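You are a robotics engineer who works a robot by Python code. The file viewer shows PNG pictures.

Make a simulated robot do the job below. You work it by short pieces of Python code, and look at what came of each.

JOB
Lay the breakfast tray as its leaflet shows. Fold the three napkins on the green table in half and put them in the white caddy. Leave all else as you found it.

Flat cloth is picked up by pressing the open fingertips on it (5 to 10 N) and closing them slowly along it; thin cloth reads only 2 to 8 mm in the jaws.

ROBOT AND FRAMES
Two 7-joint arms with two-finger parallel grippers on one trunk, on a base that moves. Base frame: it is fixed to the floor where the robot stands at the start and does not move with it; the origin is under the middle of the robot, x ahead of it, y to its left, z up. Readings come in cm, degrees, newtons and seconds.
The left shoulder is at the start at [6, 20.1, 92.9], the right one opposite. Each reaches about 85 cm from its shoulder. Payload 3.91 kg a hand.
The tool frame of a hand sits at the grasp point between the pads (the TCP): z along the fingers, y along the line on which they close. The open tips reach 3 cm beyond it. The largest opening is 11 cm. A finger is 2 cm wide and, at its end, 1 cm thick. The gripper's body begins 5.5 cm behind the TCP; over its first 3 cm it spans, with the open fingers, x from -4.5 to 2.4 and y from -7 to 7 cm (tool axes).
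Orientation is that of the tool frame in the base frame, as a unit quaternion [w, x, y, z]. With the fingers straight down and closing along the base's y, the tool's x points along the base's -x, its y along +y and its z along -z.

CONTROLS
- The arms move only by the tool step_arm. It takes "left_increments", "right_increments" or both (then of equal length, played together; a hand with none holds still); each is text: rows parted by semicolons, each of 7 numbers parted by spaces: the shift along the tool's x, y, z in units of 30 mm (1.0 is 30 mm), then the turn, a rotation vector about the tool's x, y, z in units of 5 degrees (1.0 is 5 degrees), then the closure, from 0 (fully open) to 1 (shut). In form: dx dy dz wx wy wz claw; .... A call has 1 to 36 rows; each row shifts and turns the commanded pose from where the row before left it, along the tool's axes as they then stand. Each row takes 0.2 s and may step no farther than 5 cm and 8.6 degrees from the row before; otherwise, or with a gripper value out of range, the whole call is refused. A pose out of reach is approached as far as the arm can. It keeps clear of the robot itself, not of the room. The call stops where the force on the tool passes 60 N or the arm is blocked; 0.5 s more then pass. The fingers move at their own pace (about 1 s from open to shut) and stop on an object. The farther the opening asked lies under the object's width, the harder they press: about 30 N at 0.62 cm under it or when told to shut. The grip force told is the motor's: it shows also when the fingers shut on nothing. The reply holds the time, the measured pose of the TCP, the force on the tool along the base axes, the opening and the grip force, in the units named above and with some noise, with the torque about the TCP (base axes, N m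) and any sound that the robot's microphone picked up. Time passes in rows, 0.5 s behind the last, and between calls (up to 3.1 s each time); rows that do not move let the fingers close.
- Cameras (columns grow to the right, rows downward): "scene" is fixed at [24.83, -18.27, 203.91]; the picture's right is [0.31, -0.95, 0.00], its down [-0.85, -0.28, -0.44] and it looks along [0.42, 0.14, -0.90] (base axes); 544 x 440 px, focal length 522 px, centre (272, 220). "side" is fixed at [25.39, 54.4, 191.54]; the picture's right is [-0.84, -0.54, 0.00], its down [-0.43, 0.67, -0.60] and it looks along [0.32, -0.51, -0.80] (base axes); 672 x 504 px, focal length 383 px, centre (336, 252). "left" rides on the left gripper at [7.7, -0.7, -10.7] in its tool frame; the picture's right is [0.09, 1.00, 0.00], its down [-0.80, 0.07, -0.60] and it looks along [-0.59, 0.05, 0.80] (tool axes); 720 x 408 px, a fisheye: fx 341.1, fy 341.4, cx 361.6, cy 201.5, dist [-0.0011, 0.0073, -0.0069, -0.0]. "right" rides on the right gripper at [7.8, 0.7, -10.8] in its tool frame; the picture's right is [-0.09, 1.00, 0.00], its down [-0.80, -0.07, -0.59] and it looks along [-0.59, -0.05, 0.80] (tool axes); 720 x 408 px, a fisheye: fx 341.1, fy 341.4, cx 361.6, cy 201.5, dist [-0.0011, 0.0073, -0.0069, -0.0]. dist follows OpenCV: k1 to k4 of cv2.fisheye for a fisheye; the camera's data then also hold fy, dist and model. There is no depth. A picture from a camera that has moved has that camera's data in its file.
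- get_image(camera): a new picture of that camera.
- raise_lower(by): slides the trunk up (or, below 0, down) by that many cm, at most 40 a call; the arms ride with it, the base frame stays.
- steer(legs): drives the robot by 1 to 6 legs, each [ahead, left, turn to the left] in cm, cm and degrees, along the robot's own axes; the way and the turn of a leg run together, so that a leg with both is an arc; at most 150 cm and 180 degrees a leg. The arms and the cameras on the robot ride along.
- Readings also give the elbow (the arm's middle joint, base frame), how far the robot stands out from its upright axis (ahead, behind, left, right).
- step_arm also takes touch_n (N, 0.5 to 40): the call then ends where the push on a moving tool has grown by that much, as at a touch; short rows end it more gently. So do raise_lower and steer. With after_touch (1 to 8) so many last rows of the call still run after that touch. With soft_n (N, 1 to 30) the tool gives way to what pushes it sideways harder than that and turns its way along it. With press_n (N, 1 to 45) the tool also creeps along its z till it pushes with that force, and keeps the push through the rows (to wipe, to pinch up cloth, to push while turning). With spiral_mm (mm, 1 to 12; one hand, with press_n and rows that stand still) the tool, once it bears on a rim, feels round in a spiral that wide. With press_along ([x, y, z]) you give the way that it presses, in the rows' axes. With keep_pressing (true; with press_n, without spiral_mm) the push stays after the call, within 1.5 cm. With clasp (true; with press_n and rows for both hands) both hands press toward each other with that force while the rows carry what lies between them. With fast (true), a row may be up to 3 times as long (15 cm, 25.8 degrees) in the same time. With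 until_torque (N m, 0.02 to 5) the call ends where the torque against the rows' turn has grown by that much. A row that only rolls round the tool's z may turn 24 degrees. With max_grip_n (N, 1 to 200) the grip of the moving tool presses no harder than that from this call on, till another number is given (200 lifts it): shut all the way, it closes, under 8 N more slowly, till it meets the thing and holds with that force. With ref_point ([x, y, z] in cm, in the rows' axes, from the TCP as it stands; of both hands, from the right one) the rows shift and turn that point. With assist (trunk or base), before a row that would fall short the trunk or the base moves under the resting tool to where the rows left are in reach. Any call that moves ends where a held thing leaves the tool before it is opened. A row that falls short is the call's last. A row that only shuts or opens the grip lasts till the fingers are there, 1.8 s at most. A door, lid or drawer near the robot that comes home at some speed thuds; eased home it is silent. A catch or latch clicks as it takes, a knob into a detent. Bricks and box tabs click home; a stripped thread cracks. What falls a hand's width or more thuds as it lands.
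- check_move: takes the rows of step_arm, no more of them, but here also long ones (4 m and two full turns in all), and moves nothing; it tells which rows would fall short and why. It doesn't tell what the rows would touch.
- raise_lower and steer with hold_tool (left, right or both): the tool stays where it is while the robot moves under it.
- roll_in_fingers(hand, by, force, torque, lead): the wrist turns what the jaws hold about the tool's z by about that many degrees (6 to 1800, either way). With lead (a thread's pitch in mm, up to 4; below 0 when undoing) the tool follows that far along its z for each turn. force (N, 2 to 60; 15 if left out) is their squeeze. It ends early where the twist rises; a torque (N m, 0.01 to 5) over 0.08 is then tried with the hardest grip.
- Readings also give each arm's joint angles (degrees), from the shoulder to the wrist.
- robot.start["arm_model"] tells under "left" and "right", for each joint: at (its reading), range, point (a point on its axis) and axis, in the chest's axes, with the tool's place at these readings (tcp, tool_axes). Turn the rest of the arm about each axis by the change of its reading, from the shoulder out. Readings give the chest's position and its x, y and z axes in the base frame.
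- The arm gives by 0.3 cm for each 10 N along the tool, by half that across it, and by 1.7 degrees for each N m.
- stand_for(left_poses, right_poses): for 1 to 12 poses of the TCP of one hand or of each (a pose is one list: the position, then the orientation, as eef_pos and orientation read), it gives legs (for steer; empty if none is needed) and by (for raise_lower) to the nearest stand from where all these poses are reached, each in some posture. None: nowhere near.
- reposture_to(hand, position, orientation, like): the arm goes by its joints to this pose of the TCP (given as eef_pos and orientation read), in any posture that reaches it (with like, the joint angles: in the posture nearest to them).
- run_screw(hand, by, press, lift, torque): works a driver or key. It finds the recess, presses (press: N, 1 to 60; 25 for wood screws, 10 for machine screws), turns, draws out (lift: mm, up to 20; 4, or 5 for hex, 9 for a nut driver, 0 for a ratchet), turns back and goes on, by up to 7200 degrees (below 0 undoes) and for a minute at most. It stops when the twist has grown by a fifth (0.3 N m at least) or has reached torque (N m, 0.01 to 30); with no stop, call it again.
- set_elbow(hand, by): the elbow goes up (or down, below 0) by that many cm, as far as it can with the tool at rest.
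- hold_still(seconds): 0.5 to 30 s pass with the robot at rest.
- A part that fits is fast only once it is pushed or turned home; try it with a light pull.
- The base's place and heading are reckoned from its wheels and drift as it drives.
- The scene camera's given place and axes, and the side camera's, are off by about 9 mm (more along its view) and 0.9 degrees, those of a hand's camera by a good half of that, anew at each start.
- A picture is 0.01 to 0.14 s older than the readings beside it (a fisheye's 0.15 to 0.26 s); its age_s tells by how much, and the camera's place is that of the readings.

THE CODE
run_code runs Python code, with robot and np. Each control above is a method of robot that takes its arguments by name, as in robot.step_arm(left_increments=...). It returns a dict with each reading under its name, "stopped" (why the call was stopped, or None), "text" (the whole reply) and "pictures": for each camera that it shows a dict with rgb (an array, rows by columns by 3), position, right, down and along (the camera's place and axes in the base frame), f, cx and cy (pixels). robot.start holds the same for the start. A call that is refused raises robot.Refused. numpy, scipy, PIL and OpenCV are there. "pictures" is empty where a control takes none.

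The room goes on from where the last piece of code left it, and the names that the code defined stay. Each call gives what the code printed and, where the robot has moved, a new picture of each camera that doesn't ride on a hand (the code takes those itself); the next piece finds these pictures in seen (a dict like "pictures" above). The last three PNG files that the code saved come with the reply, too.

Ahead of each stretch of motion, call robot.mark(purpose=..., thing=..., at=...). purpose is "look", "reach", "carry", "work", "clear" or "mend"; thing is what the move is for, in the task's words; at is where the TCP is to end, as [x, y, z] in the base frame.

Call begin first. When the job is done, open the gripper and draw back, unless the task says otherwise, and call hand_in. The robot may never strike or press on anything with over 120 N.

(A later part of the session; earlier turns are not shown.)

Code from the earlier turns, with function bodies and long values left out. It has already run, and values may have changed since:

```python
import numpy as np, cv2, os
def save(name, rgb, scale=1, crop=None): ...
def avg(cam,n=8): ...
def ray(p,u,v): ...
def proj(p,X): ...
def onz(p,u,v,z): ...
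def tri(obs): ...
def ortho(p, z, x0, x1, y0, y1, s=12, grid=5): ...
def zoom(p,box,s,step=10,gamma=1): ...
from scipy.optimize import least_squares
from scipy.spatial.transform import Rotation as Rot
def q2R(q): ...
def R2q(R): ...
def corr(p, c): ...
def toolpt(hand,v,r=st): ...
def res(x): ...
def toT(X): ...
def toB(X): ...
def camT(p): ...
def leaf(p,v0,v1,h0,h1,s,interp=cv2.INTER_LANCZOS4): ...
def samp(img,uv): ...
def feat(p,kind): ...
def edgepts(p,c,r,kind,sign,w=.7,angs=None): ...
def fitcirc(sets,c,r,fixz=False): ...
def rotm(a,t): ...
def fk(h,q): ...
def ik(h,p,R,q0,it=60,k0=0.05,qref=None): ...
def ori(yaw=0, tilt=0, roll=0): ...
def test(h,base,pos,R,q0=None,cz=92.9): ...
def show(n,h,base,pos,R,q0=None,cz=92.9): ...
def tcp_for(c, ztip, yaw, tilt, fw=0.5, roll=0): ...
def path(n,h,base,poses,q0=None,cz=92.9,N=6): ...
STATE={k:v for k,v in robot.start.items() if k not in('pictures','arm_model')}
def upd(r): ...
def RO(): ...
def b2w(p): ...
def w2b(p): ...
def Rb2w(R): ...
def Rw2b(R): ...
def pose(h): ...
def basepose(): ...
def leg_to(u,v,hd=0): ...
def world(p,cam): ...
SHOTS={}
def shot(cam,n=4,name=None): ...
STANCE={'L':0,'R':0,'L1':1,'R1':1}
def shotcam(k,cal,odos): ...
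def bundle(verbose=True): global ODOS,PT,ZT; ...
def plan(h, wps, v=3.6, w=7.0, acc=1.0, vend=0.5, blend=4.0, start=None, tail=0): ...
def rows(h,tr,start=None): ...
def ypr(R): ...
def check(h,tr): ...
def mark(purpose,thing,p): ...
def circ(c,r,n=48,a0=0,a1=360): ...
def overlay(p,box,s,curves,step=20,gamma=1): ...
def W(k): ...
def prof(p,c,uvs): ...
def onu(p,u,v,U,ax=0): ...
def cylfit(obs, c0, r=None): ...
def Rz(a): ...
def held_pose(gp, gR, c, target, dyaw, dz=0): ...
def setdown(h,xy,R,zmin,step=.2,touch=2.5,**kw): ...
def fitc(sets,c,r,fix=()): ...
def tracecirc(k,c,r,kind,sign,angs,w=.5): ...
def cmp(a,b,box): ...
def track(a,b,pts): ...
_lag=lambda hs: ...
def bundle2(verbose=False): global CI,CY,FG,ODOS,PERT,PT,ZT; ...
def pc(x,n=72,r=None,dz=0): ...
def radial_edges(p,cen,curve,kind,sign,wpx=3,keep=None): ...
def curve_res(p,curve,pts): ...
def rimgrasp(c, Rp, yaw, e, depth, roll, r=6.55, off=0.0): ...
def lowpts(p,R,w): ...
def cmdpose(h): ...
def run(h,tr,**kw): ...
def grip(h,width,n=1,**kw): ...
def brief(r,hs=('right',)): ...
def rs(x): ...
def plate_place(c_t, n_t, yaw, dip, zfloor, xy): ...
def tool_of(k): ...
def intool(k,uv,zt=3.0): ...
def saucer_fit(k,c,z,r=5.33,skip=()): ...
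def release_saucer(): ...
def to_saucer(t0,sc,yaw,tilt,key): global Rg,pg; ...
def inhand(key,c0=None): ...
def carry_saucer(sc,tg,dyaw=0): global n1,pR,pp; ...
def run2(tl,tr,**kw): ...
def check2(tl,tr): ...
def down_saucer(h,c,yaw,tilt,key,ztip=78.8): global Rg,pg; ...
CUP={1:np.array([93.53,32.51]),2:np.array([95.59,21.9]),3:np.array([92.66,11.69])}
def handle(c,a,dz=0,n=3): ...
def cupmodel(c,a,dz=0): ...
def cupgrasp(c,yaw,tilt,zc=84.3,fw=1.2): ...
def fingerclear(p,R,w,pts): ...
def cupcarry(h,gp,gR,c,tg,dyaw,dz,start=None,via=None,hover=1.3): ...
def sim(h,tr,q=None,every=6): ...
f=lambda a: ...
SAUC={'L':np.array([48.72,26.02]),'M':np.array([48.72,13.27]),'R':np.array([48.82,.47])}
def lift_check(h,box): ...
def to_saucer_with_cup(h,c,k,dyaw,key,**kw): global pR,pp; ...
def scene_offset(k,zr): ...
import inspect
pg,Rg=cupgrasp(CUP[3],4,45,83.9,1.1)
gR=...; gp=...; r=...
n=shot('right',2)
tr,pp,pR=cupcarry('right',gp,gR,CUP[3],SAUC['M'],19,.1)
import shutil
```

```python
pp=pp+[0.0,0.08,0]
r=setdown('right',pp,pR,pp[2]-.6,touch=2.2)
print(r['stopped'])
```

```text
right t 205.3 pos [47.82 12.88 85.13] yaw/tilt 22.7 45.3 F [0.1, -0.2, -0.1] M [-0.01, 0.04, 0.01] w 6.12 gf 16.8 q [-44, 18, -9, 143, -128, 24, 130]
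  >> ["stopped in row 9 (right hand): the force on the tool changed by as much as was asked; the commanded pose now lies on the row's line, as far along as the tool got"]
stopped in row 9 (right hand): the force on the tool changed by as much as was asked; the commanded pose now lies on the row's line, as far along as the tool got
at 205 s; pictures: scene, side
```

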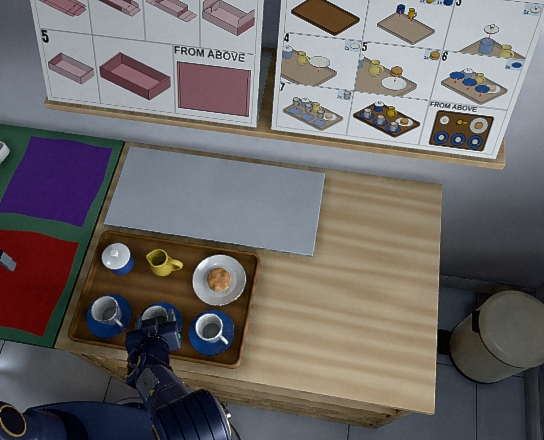

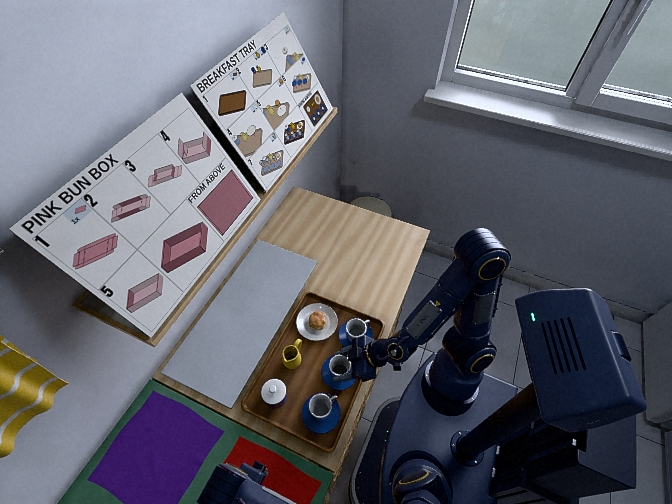

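```python
mark('clear','white cup',pose('right')[0])
r=grip('right',7.8)
print(r['text'])
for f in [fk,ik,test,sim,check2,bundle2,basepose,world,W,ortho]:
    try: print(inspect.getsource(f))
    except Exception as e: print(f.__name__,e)
print([ (j['range']) for j in robot.start['arm_model']['left']['joints']] if 'joints' in robot.start['arm_model']['left'] else robot.start['arm_model']['left'])
```

```text
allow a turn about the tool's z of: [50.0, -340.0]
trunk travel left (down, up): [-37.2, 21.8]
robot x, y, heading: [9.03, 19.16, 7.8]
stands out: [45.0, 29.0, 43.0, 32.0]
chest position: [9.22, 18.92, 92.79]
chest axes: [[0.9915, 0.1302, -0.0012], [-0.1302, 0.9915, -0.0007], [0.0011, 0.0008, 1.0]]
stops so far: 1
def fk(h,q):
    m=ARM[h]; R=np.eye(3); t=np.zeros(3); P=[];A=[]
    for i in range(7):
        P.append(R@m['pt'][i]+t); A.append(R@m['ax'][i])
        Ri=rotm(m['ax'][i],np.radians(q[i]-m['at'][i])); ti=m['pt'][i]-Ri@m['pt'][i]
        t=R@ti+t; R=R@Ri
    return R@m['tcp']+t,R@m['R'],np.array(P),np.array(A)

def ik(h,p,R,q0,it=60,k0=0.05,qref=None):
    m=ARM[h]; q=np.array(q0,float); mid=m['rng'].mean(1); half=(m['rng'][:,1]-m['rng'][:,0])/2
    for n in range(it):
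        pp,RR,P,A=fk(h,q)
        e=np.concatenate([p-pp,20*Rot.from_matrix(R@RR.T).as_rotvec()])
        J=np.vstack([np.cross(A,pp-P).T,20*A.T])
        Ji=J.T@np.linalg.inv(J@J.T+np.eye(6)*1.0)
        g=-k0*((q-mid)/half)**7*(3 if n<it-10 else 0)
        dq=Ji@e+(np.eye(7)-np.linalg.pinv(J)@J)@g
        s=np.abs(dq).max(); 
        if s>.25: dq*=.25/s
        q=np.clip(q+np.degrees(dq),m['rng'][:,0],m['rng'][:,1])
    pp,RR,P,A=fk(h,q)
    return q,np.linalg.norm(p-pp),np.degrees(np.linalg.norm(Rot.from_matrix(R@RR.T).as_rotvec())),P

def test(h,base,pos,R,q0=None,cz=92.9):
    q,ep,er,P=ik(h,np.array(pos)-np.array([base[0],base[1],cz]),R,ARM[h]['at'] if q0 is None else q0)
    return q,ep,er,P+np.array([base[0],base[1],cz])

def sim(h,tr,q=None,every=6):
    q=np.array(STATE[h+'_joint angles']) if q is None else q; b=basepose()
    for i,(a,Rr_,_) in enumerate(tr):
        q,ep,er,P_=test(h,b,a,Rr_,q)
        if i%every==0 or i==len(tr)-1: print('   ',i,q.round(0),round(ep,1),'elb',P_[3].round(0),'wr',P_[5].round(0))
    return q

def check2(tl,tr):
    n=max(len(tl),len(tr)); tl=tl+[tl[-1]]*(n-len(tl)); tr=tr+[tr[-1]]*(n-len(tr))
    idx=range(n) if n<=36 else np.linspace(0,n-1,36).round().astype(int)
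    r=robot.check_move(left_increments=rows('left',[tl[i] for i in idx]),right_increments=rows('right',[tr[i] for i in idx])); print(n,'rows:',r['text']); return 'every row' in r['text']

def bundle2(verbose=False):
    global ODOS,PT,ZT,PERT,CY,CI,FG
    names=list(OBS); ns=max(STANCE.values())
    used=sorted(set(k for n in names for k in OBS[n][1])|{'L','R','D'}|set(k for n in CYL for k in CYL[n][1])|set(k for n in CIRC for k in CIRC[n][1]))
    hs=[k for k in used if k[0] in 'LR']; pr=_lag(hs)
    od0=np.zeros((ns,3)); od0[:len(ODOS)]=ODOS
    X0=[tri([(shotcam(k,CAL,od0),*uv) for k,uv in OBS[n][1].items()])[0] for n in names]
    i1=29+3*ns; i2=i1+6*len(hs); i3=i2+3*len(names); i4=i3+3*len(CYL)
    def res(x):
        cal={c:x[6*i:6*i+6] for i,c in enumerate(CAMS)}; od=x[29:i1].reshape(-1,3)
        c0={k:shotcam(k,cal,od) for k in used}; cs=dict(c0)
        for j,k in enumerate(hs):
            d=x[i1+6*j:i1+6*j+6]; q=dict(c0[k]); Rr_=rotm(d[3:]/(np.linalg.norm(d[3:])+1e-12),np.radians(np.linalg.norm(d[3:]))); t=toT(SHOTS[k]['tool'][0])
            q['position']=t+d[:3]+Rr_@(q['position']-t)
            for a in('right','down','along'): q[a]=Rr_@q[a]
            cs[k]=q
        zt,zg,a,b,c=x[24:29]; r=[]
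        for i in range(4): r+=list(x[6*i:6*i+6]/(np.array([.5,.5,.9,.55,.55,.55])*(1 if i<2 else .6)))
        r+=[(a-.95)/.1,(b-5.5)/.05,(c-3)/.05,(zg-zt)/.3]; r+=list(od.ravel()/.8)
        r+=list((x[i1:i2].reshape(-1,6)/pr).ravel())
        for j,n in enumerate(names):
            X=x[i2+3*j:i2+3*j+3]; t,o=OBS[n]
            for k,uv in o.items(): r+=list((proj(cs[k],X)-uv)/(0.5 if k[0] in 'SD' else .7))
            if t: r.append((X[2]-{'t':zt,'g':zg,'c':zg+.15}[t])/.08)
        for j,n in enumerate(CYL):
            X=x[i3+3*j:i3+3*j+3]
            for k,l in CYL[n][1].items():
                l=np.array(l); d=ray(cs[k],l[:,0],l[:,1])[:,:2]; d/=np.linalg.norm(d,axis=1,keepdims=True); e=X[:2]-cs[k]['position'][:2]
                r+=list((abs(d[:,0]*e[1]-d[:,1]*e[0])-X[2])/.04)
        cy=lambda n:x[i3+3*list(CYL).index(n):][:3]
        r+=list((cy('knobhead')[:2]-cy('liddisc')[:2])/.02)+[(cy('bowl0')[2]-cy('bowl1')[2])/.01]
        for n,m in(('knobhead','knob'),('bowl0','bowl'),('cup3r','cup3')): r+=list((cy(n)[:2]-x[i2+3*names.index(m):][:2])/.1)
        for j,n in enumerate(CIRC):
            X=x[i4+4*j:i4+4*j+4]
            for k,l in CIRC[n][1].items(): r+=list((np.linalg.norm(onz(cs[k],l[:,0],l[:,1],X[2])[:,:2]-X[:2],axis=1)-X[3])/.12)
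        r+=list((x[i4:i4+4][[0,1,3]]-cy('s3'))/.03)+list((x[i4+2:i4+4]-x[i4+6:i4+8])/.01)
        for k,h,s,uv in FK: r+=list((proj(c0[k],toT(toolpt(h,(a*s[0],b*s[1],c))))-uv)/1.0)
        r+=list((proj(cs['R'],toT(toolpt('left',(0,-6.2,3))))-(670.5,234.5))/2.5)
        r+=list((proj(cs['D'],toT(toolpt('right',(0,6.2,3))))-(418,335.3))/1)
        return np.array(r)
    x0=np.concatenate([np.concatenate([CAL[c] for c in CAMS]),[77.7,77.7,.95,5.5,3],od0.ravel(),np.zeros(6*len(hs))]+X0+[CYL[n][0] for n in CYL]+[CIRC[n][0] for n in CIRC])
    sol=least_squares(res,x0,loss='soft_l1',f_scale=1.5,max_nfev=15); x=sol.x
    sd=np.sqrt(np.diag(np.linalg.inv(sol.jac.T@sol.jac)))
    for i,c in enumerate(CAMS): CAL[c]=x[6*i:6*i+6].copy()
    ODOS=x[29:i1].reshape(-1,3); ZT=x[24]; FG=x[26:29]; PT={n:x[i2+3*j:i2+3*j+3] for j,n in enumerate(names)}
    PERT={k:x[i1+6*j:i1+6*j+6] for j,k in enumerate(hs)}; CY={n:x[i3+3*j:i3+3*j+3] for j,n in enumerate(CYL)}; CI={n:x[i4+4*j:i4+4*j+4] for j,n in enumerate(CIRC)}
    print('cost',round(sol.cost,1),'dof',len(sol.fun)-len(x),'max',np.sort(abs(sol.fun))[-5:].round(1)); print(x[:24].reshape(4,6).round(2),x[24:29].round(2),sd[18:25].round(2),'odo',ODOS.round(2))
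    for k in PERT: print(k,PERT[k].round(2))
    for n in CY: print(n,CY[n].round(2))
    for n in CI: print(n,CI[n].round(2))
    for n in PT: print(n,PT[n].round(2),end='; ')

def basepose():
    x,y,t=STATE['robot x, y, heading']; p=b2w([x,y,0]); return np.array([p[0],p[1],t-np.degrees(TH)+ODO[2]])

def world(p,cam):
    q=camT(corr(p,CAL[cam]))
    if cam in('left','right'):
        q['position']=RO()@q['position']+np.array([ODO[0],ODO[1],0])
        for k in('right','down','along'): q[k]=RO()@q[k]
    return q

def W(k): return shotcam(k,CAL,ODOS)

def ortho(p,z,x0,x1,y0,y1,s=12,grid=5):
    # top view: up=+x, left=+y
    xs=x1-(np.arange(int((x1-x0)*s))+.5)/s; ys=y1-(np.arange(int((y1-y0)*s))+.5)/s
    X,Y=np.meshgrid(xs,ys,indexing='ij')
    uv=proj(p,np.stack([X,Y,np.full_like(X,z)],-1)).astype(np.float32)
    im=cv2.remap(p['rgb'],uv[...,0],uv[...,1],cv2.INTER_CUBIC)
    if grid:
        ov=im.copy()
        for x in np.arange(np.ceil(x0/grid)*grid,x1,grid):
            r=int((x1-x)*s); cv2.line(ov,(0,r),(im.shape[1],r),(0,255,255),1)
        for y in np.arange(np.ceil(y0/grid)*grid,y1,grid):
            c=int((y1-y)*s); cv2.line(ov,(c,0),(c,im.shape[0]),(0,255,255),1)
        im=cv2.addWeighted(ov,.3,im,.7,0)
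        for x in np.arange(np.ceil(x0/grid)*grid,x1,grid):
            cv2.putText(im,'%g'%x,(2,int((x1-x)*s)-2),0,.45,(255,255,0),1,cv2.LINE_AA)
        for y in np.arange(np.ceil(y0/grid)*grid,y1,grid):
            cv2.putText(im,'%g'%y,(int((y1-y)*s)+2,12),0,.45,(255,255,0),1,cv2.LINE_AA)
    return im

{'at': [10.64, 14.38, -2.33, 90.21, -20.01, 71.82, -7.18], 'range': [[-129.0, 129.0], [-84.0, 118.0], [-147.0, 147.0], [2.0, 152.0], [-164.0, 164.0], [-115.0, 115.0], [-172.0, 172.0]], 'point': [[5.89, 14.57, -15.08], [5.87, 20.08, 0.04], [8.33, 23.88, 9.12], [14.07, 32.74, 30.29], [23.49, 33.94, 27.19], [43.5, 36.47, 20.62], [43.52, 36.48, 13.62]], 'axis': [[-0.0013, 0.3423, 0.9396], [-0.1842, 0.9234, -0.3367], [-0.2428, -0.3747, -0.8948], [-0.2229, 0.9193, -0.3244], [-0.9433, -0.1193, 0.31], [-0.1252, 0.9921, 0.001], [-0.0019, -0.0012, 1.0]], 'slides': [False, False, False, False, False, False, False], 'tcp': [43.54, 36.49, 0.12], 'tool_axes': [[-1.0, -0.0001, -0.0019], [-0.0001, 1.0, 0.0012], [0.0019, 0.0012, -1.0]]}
at 206 s; pictures: scene, side
```

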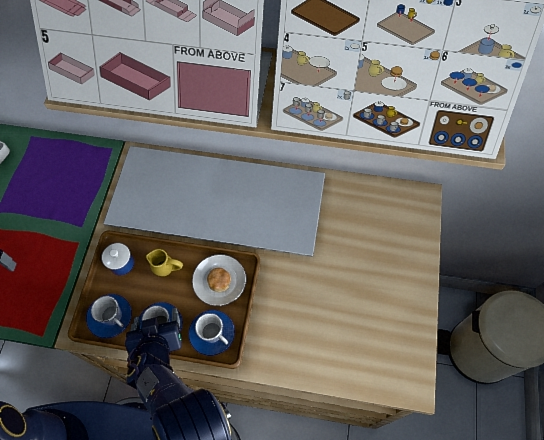

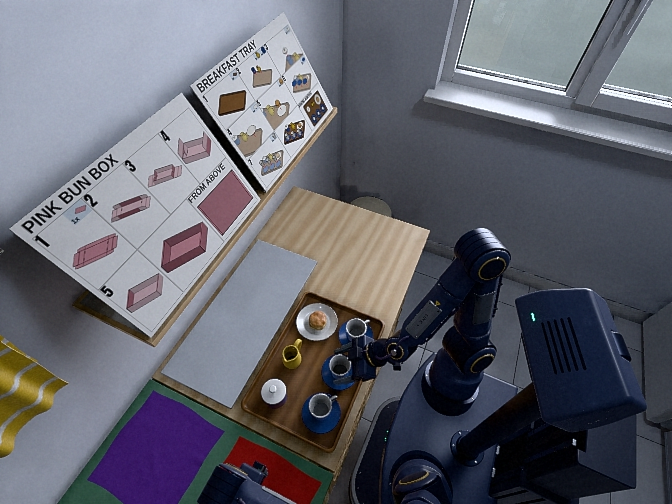

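```python
print(r['text'][:1500])
print(list(SHOTS)); print({k:v.round(1) for k,v in PT.items()})
n=shot('left',8,'L30'); STANCE['L30']=1
save('a.png',n['rgb'][::-1,::-1],2)
save('b.png',np.vstack([SHOTS['L']['rgb'][::-1,::-1],SHOTS['L1']['rgb'][::-1,::-1]]),1.6)
save('c.png',np.vstack([SHOTS['L9']['rgb'][::-1,::-1],SHOTS['R12']['rgb'][::-1,::-1]]),1.6)
```

```text
clock: 206.2
left_eef_pos: [44.76, 59.42, 95.94]
left_orientation: [0.002, -0.072, 0.997, -0.002]
left_force: [0.3, -0.7, -0.2]
left_mean force: [0.03, -0.73, -0.1]
left_wrist_torque: [0.09, 0.06, 0.0]
left_grip_width: 10.99
left_grasp_force: 0.0
left_joint angles: [42.4, 8.9, 36.4, 93.6, -25.7, 77.8, -0.4]
left_elbow: [14.4, 54.8, 123.0]
right_eef_pos: [45.34, 19.95, 85.12]
right_orientation: [0.37, -0.251, 0.889, 0.103]
right_force: [0.4, -0.2, -0.1]
right_mean force: [0.26, -0.11, -0.4]
right_wrist_torque: [0.03, 0.03, 0.04]
right_grip_width: 7.82
right_grasp_force: 0.1
right_joint angles: [-44.4, 17.9, -8.8, 142.9, -128.4, 24.2, 130.2]
right_elbow: [25.6, -3.5, 125.5]
right joints allow a turn about the tool's z of: [50.0, -340.0]
trunk travel left (down, up): [-37.2, 21.8]
robot x, y, heading: [9.03, 19.16, 7.8]
stands out: [45.0, 29.0, 43.0, 32.0]
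chest position: [9.22, 18.92, 92.79]
chest axes: [[0.9915, 0.1302, -0.0012], [-0.1302, 0.9915, -0.0007], [0.0011, 0.0008, 1.0]]
stops so far: 1
['L1', 'R1', 'S1', 'D1', 'S', 'D', 'L', 'R', 'R2', 'R3', 'R4', 'R5', 'R6', 'R7', 'R10', 'R11', 'R12', 'R13', 'R14', 'R16', 'R18', 'R19', 'R20', 'R21', 'R22', 'R23', 'R24', 'R25', 'Ra', 'Rb', 'Rc', 'L2', 'L3', 'L4', 'L5', 'S3', 'D3', 'L6', 'L7', 'L8', 'R26', 'L9']
{'tblFR': array([ 39.4, -52.9,  77.7]), 'tblBR': array([ 99.4, -53.1,  77.7]), 'matFL': array([72.9, 35.2, 78.4]), 'matBR': array([ 97.8, -20.9,  78.2]), 'gFR': array([39.6, 37.8, 77.5]), 'rFR': array([41.6, 40.9, 77.7]), 'rBR': array([67. , 40.2, 77.7]), 'pFR': array([71.3, 40.9, 77.7]), 'pBR': array([96.7, 40.1, 77.8]), 'pBL': array([97.1, 65.2, 77.7]), 'knob': array([84.6, -3.5, 81.8]), 'sauc1': array([79.1, 28.9, 79. ]), 'sauc2': array([79.1, 16.5, 79.2]), 'sauc3': array([79.2,  4.3, 79. ]), 'platerim': array([ 73.1, -23.1,  79.7]), 'cup1': array([93.5, 32.5, 84.5]), 'cup2': array([95.6, 21.9, 84.6]), 'cup3': array([92.7, 11.7, 84.6]), 'bowl': array([93.2,  1.6, 83.8]), 'pFL': array([71.9, 66. , 77.7]), 'yBR': array([66.9, 69.6, 77.7]), 'rBL': array([67.1, 65.5, 77.7])}
at 206 s; pictures: a.png, b.png, c.png
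```

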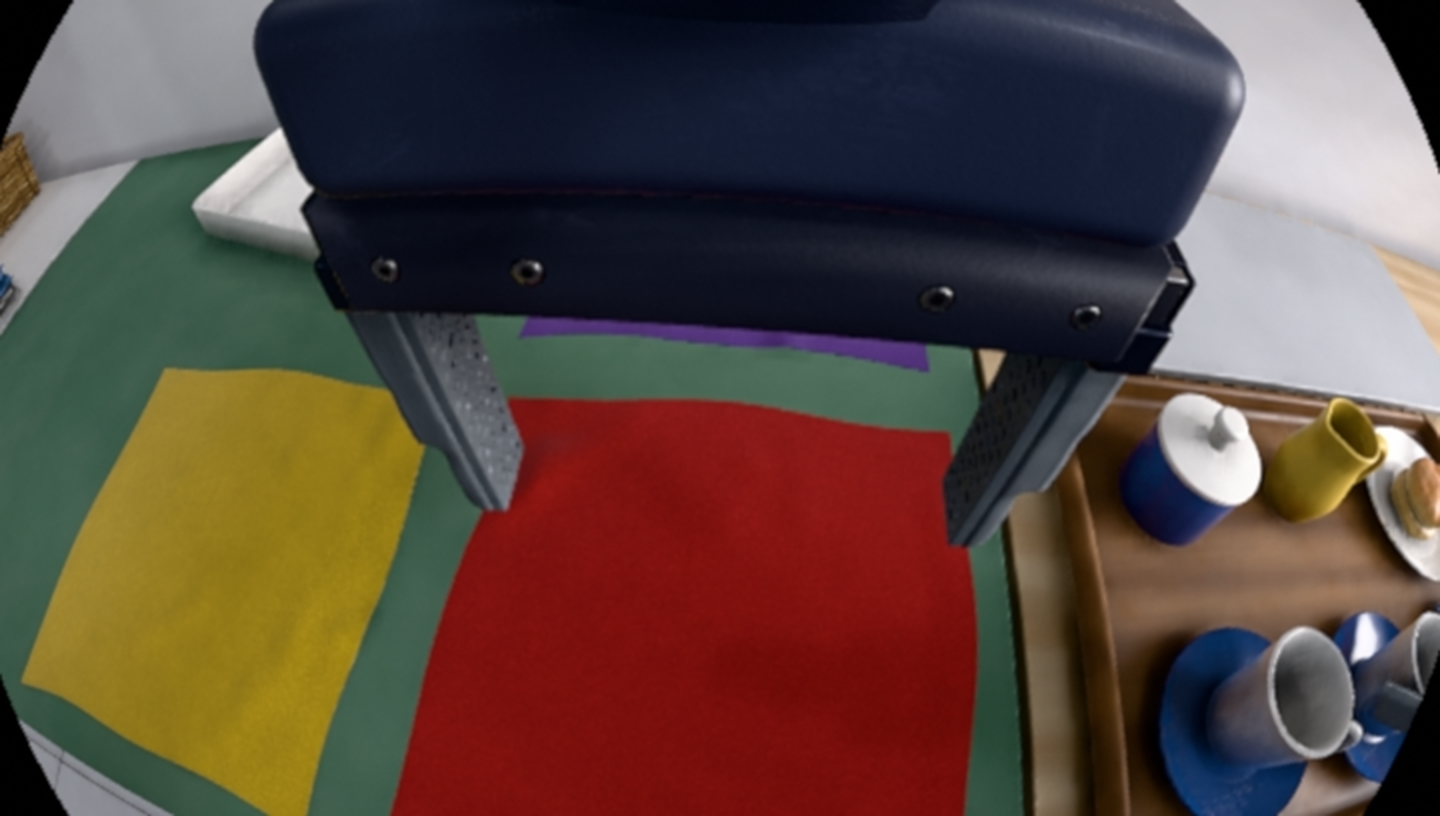

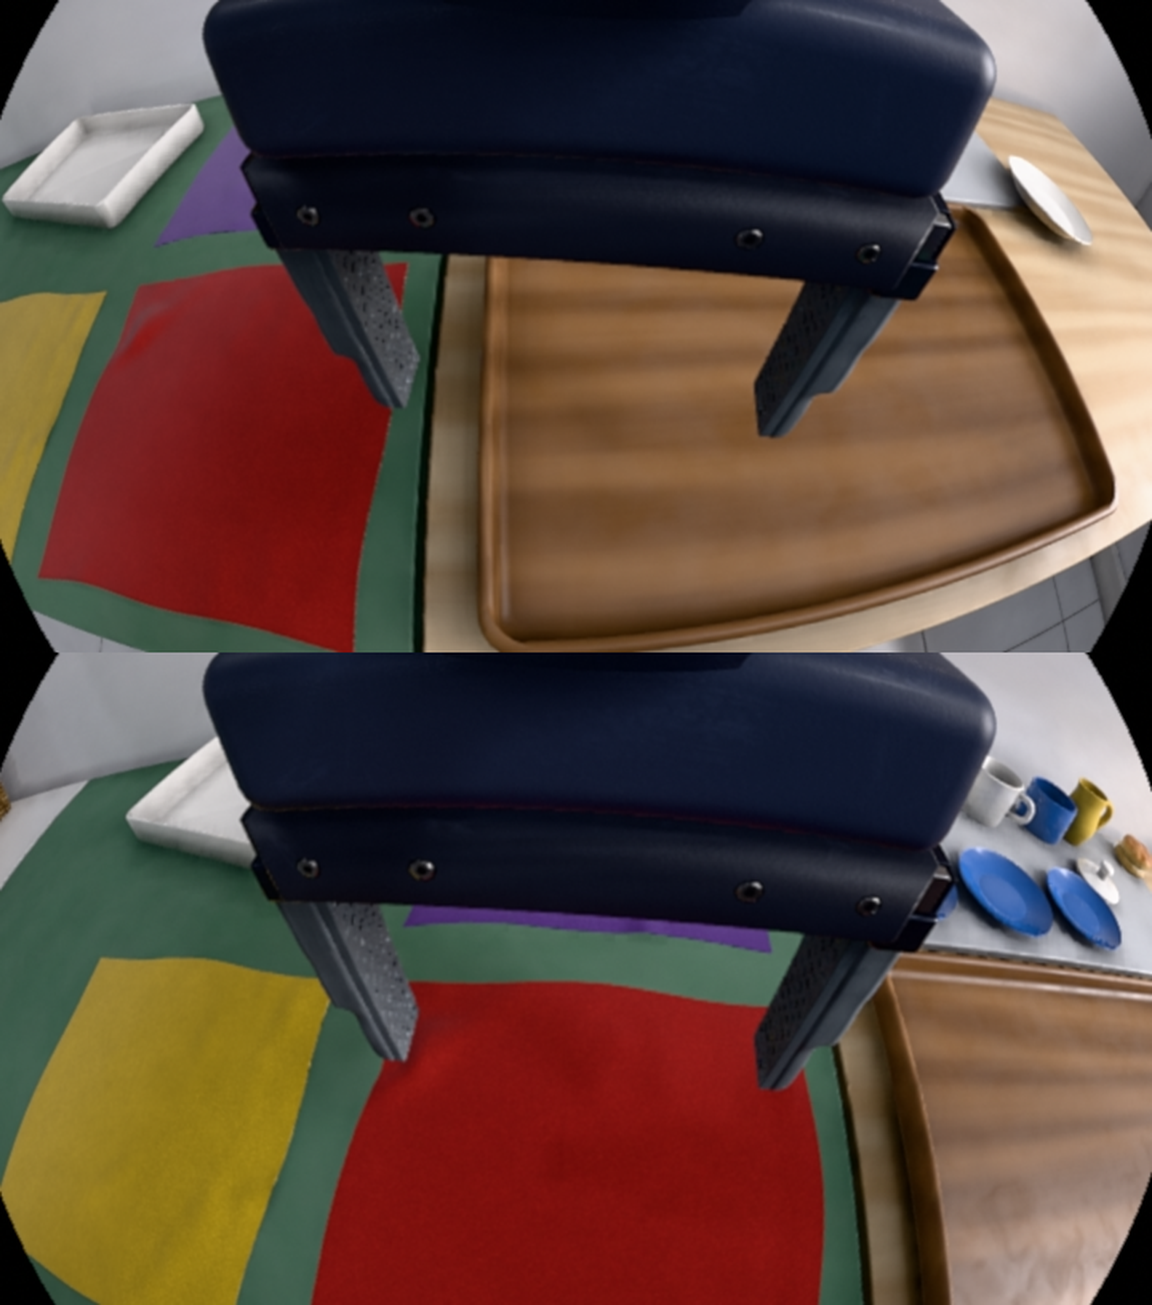

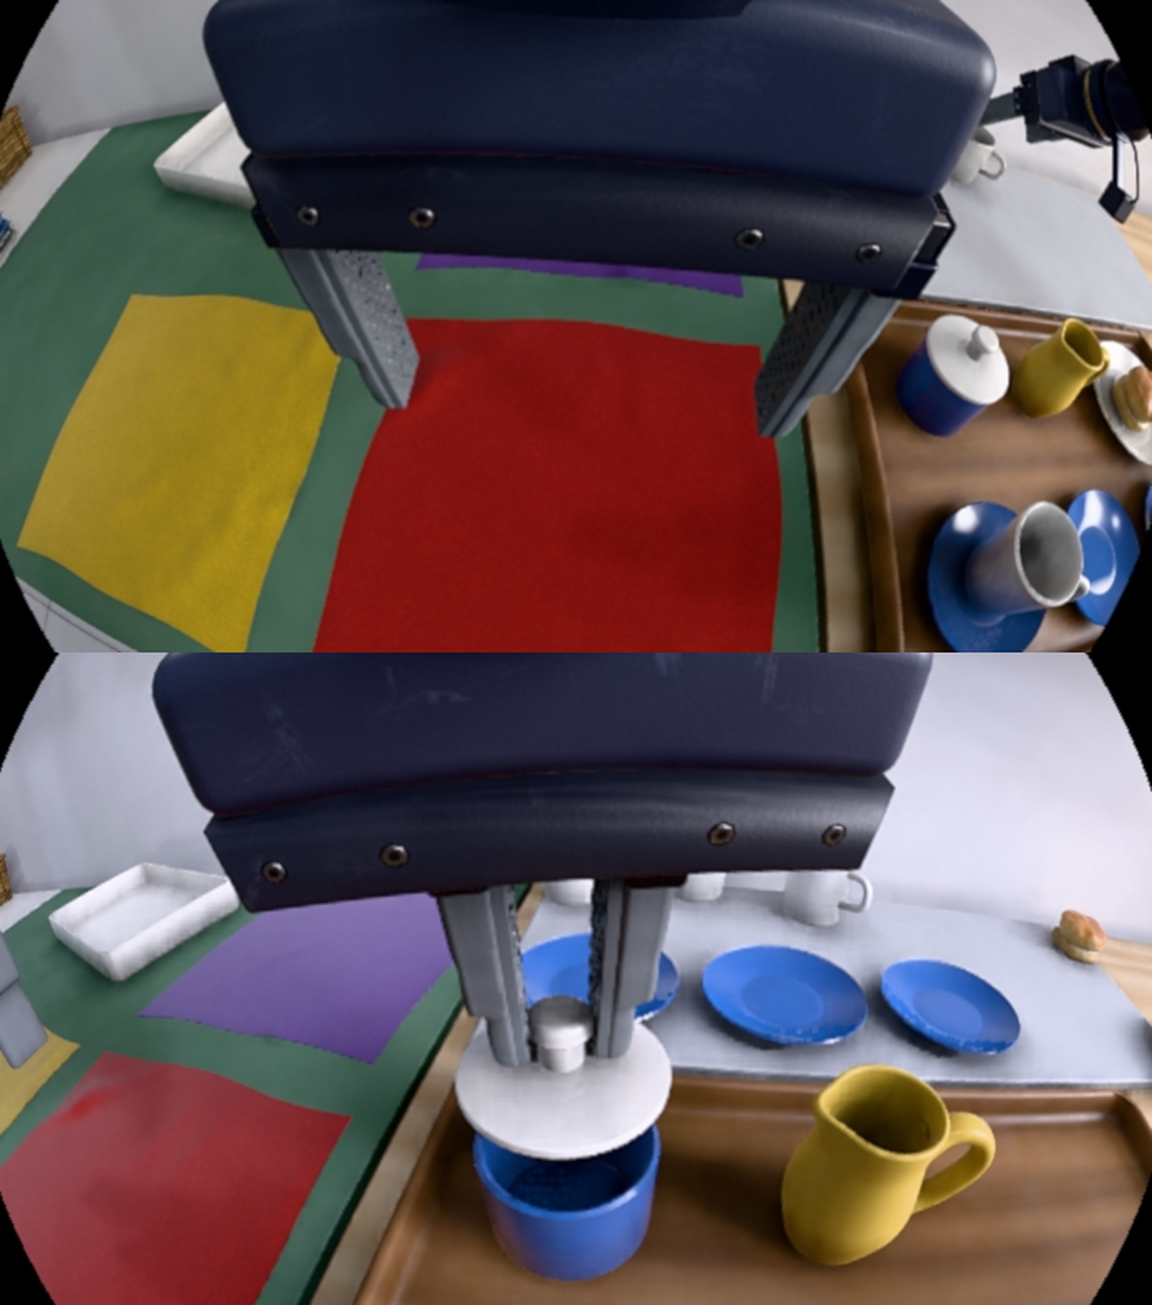

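```python
print(STANCE)
ims=[];keys=[]
for k in SHOTS:
    if k[0] not in 'LR': continue
    try: w=W(k)
    except Exception as e: print(k,e); continue
    uv=proj(w,np.array([85,87,80.]))
    print(k,uv.round(0),w['position'].round(0))
```

```text
{'L': 0, 'R': 0, 'L1': 1, 'R1': 1, 'R2': 1, 'R3': 1, 'R4': 1, 'R5': 1, 'R6': 1, 'R7': 1, 'R10': 1, 'R11': 1, 'R12': 1, 'R13': 1, 'R14': 1, 'R16': 1, 'R18': 1, 'R19': 1, 'R20': 1, 'R21': 1, 'R22': 1, 'R23': 1, 'R24': 1, 'R25': 1, 'Ra': 1, 'Rb': 1, 'Rc': 1, 'L2': 1, 'L3': 1, 'L4': 1, 'L5': 1, 'L6': 1, 'L7': 1, 'L8': 1, 'R26': 1, 'L9': 1, 'L30': 1}
L1 [571. 314.] [ 48.  53. 105.]
R1 [701. 277.] [ 34.  15. 109.]
L [673. 297.] [ 41.  30. 105.]
R [751. 254.] [ 22.  -5. 109.]
R2 [863.  84.] [73. 10. 91.]
R3 [758. 119.] [80. 10. 85.]
R4 [691. 167.] [47. 26. 86.]
R5 [694. 175.] [47. 26. 84.]
R6 [669. 119.] [77.  8. 89.]
R7 [595. 157.] [81.  5. 84.]
R10 [823. 143.] [71. -3. 95.]
R11 [835. 153.] [72. -3. 91.]
R12 [652. 246.] [51. 25. 98.]
R13 [652. 245.] [51. 25. 98.]
R14 [536. 527.] [ 51. -21.  88.]
R16 [530. 542.] [ 54. -22.  86.]
R18 [868. 100.] [ 73. -14.  90.]
R19 [812. 170.] [68.  5. 95.]
R20 [585. 194.] [35.  8. 88.]
R21 [802. 173.] [68. 17. 94.]
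R22 [808. 183.] [68. 17. 92.]
R23 [764. 171.] [ 60.  16. 102.]
R24 [802. 188.] [67. 17. 95.]
R25 [808. 197.] [67. 17. 93.]
Ra [809. 198.] [67. 17. 93.]
Rb [806. 194.] [67. 17. 94.]
Rc [806. 194.] [67. 17. 94.]
L2 [753. 240.] [69. 28. 96.]
L3 [761. 253.] [69. 28. 93.]
L4 [656. 354.] [39. 26. 94.]
L5 [859. 148.] [77. 32. 90.]
L6 [104. 147.] [54. 11. 86.]
L7 [767. 160.] [73. 30. 91.]
L8 [-835. 2865.] [54. 15. 88.]
R26 [811. 109.] [73. 11. 92.]
L9 [557. 312.] [ 45.  52. 108.]
L30 [557. 312.] [ 45.  52. 108.]
at 206 s; pictures: none, as the robot has not moved
```

```python
save('a.png',np.vstack([np.hstack([zoom(W('L'),(585,250,720,355),6),zoom(W('R12'),(560,190,695,295),6)]),np.hstack([zoom(W('R4'),(585,120,720,225),6),zoom(W('R20'),(520,140,655,245),6)])]))
save('b.png',np.hstack([zoom(W('L30'),(545,260,645,360),8),zoom(W('L1'),(555,260,655,360),8)]))
S6=shot('scene',8); D6=shot('side',8)
save('c.png',np.hstack([zoom(S6,(0,100,100,200),8),zoom(W('R7'),(520,110,660,210),8)]))
```

```text
at 206 s; pictures: a.png, b.png, c.png
```

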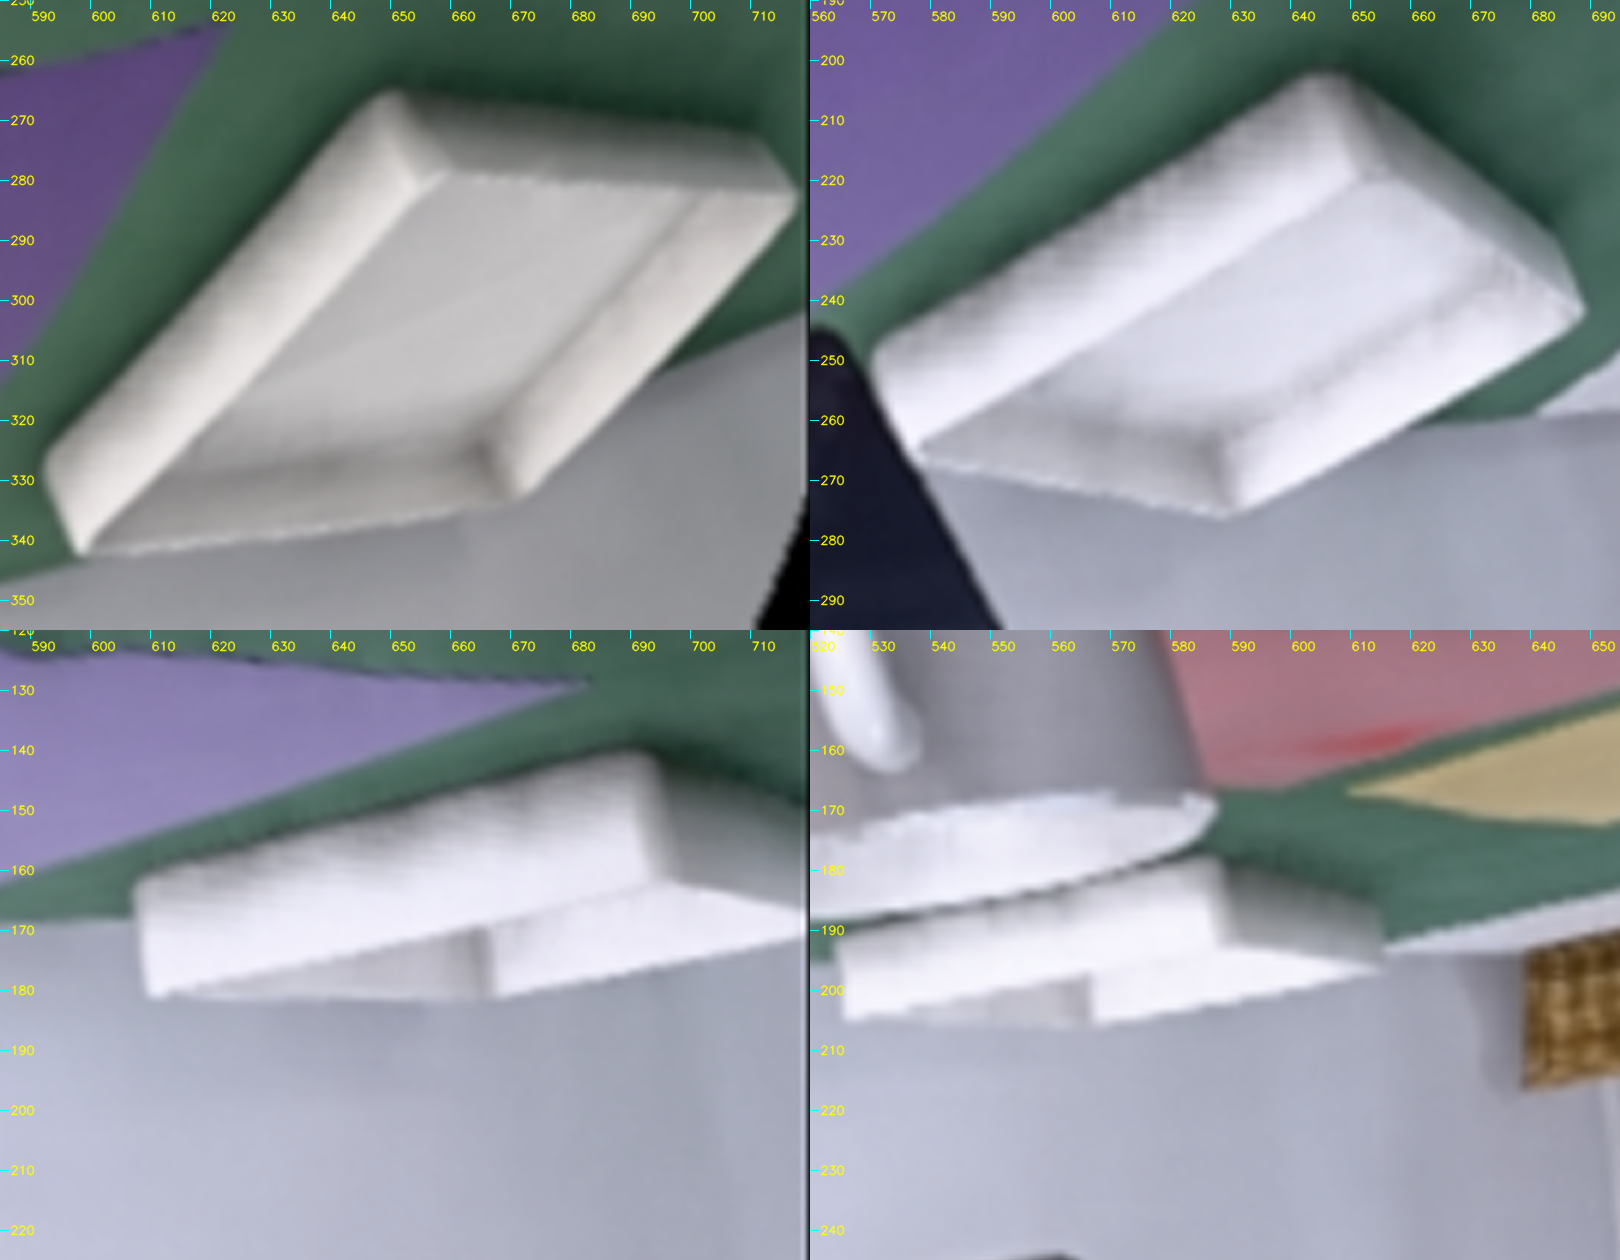

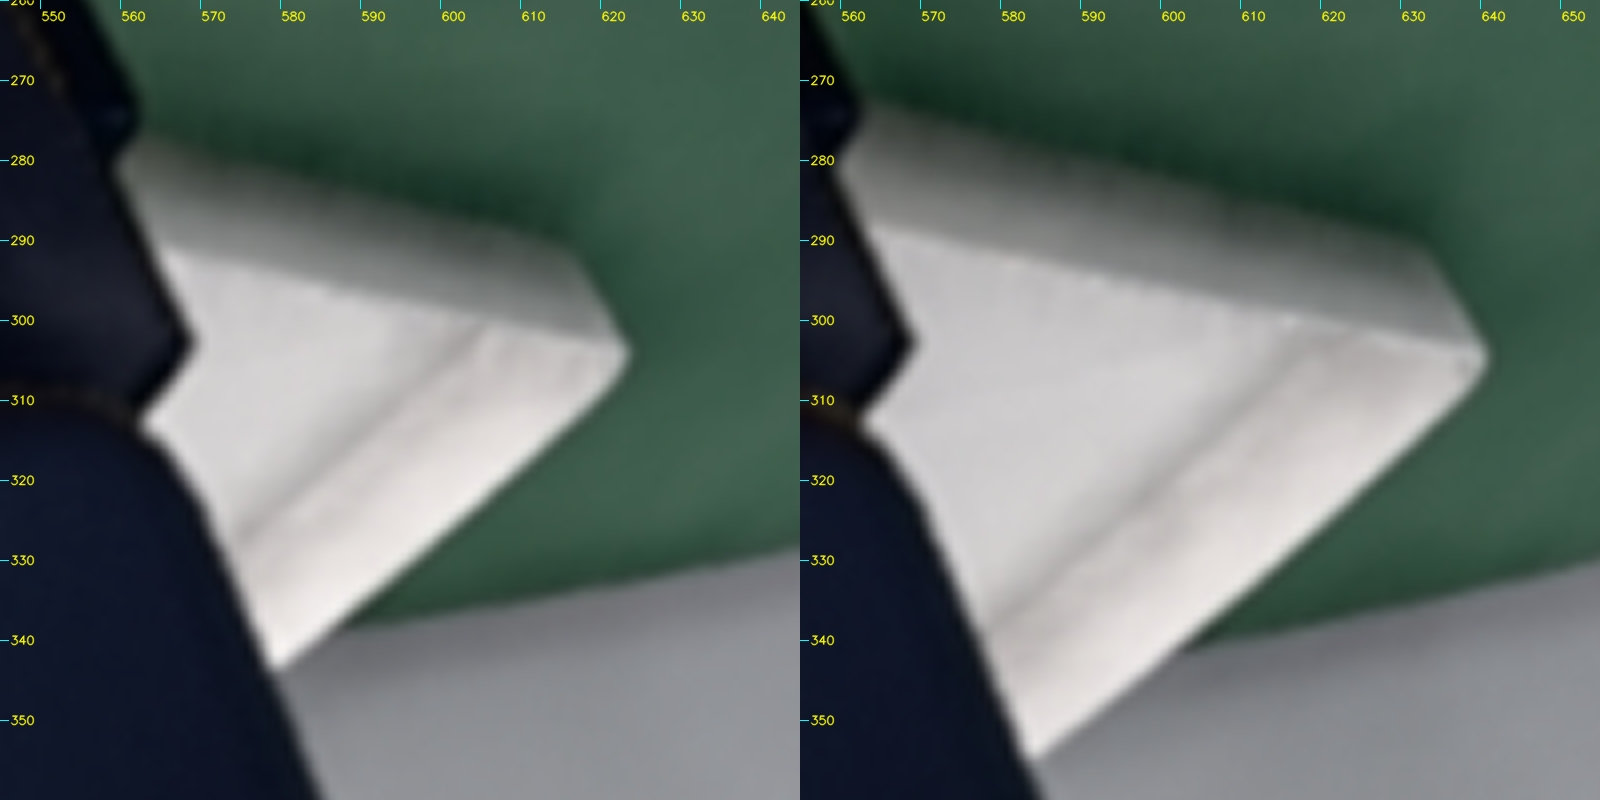

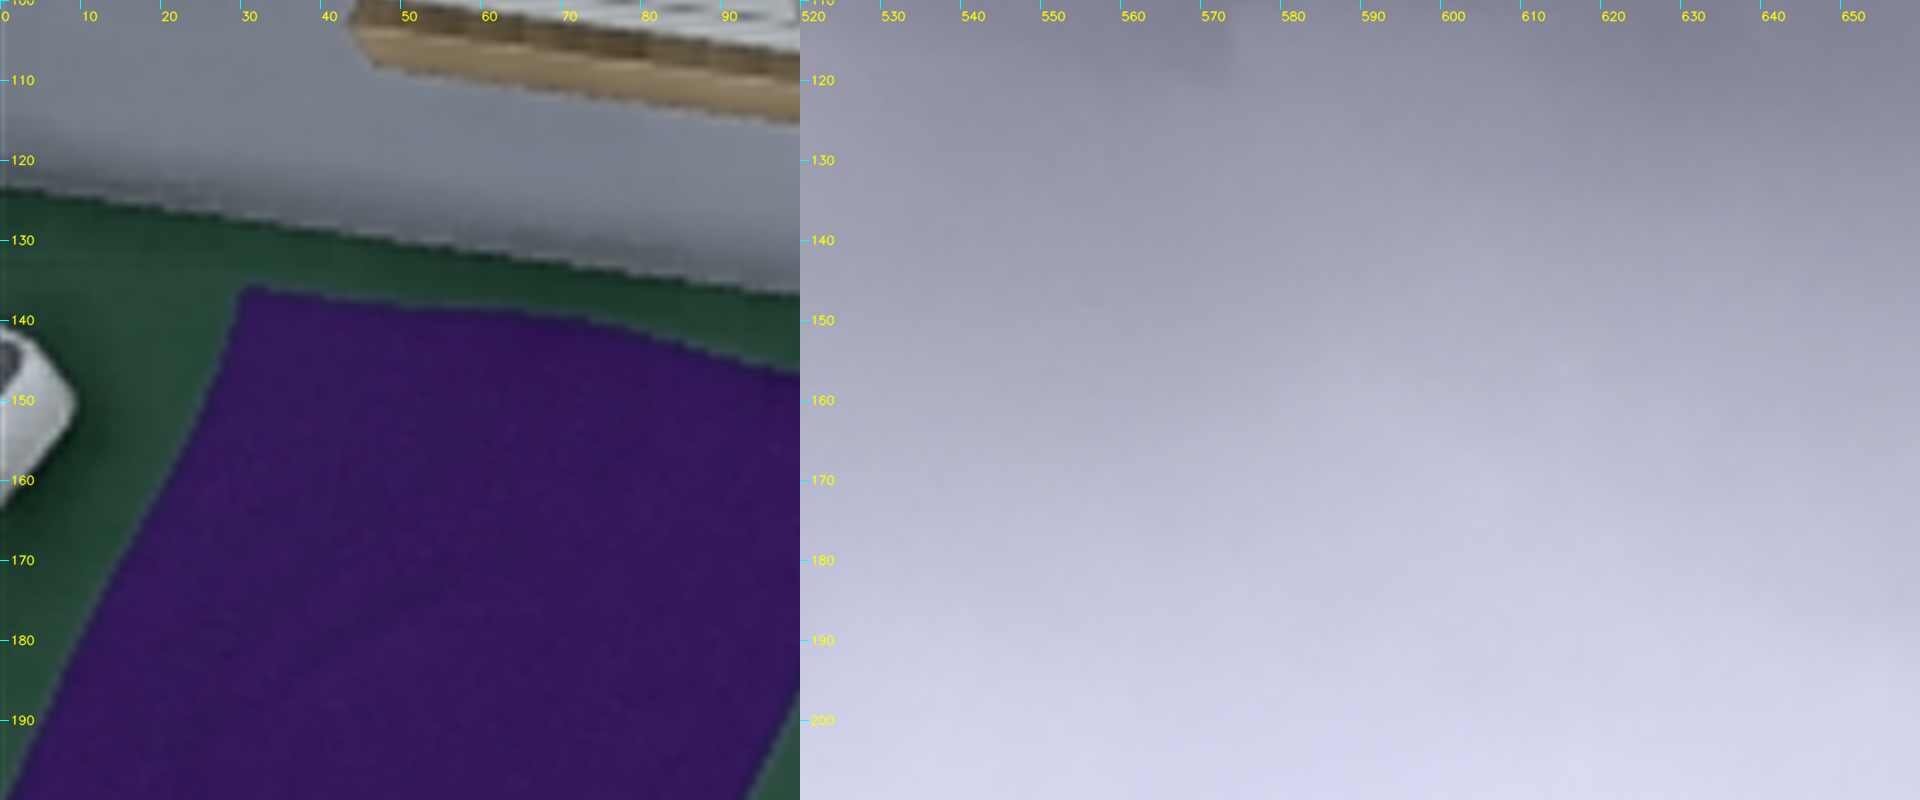

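```python
CO={'L':{'tFR':(656,280),'tFL':(719,282),'tBL':(671,334),'tBR':(597,343),'bFR':(649,264),'bFL':(711,272),'bBR':(591,327)},
'R12':{'tFR':(653,219),'tFL':(690,241),'tBL':(630,277),'tBR':(575,266),'bFR':(646,201),'bFL':(685,229),'bBR':(569,249)},
'R4':{'tFR':(696,161.5),'tBR':(609,181.5),'tBL':(667,181.5),'bFR':(692,139.5),'bBR':(607,162)},
'R20':{'tFR':(589,193),'tFL':(616,197),'tBL':(567,206),'tBR':(525.5,205),'bFR':(587,177),'bBR':(524,191),'bFL':(615,185.5)},
'L30':{'tFL':(624.5,303.5),'bFL':(616.5,290.5)},'L1':{'tFL':(642,304),'bFL':(633,290)}}
def cadpt(x,k):
    cu,cv,yw,a,b,h=x; s=np.array([a*(1 if k[1]=='B' else -1),b*(1 if k[2]=='L' else -1),0])
    return np.array([cu,cv,77.7+(h if k[0]=='t' else 0)])+Rot.from_euler('z',yw,degrees=True).apply(s)
def resc(x):
    r=[]
    for s,o in CO.items():
        w=W(s)
        for k,uv in o.items(): r+=list(proj(w,cadpt(x,k))-uv)
    r+=list(proj(S6,cadpt(x,'bBR'))-(10,150))
    return np.array(r)
sol=least_squares(resc,[85,87,0,9,15,4],loss='soft_l1'); CAD=sol.x; print(CAD.round(2),np.abs(sol.fun).mean(),sol.fun.round(0))
for k in['tFR','tFL','tBL','tBR']: print(k,cadpt(CAD,k).round(1))
save('a.png',np.hstack([ortho(W('L'),77.7+CAD[5],35,105,35,125,9),ortho(W('L30'),77.7,35,105,35,125,9)]))
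```

```text
[ 87.43  85.67 -15.29   8.32  14.64   3.3 ] 0.9600864864868377 [ 0. -2. -1. -0. -0. -2. -1. -2. -3. -0. -1. -1. -1. -1.  2.  3. -0.  4.
  2.  1. -0.  3.  1.  2. -0.  3.  0.  3.  1.  2.  1. -0.  1.  0.  0.  0.
 -0. -0. -0. -2.  0. -1. -0. -1. -1. -1. -1. -1. -1. -1. -0. -1. -0.  0.
  0. -0. -1.  0.  0. -0. -0. -0.]
tFR [75.5 73.7 81. ]
tFL [ 83.3 102.   81. ]
tBL [99.3 97.6 81. ]
tBR [91.6 69.4 81. ]
at 206 s; pictures: a.png
```

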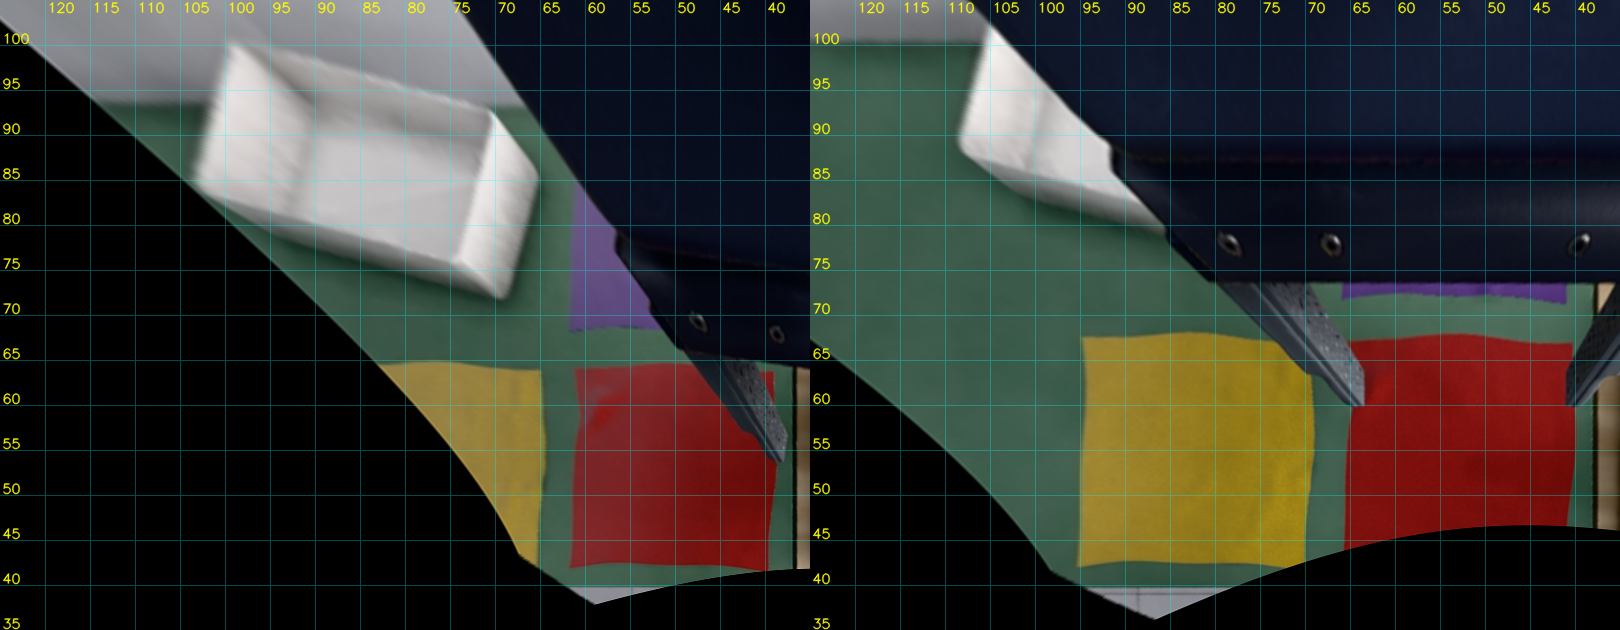

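```python
save('a.png',np.hstack([zoom(S6,(0,280,270,440),4,20,.55),]))
save('b.png',zoom(W('D'),(200,300,672,504),3,20,.55))
save('c.png',np.vstack([(255*(SHOTS['R']['rgb'][::-1,::-1]/255)**.6).astype(np.uint8),(255*(SHOTS['R1']['rgb'][::-1,::-1]/255)**.6).astype(np.uint8)]),1.8)
```

```text
at 206 s; pictures: a.png, b.png, c.png
```

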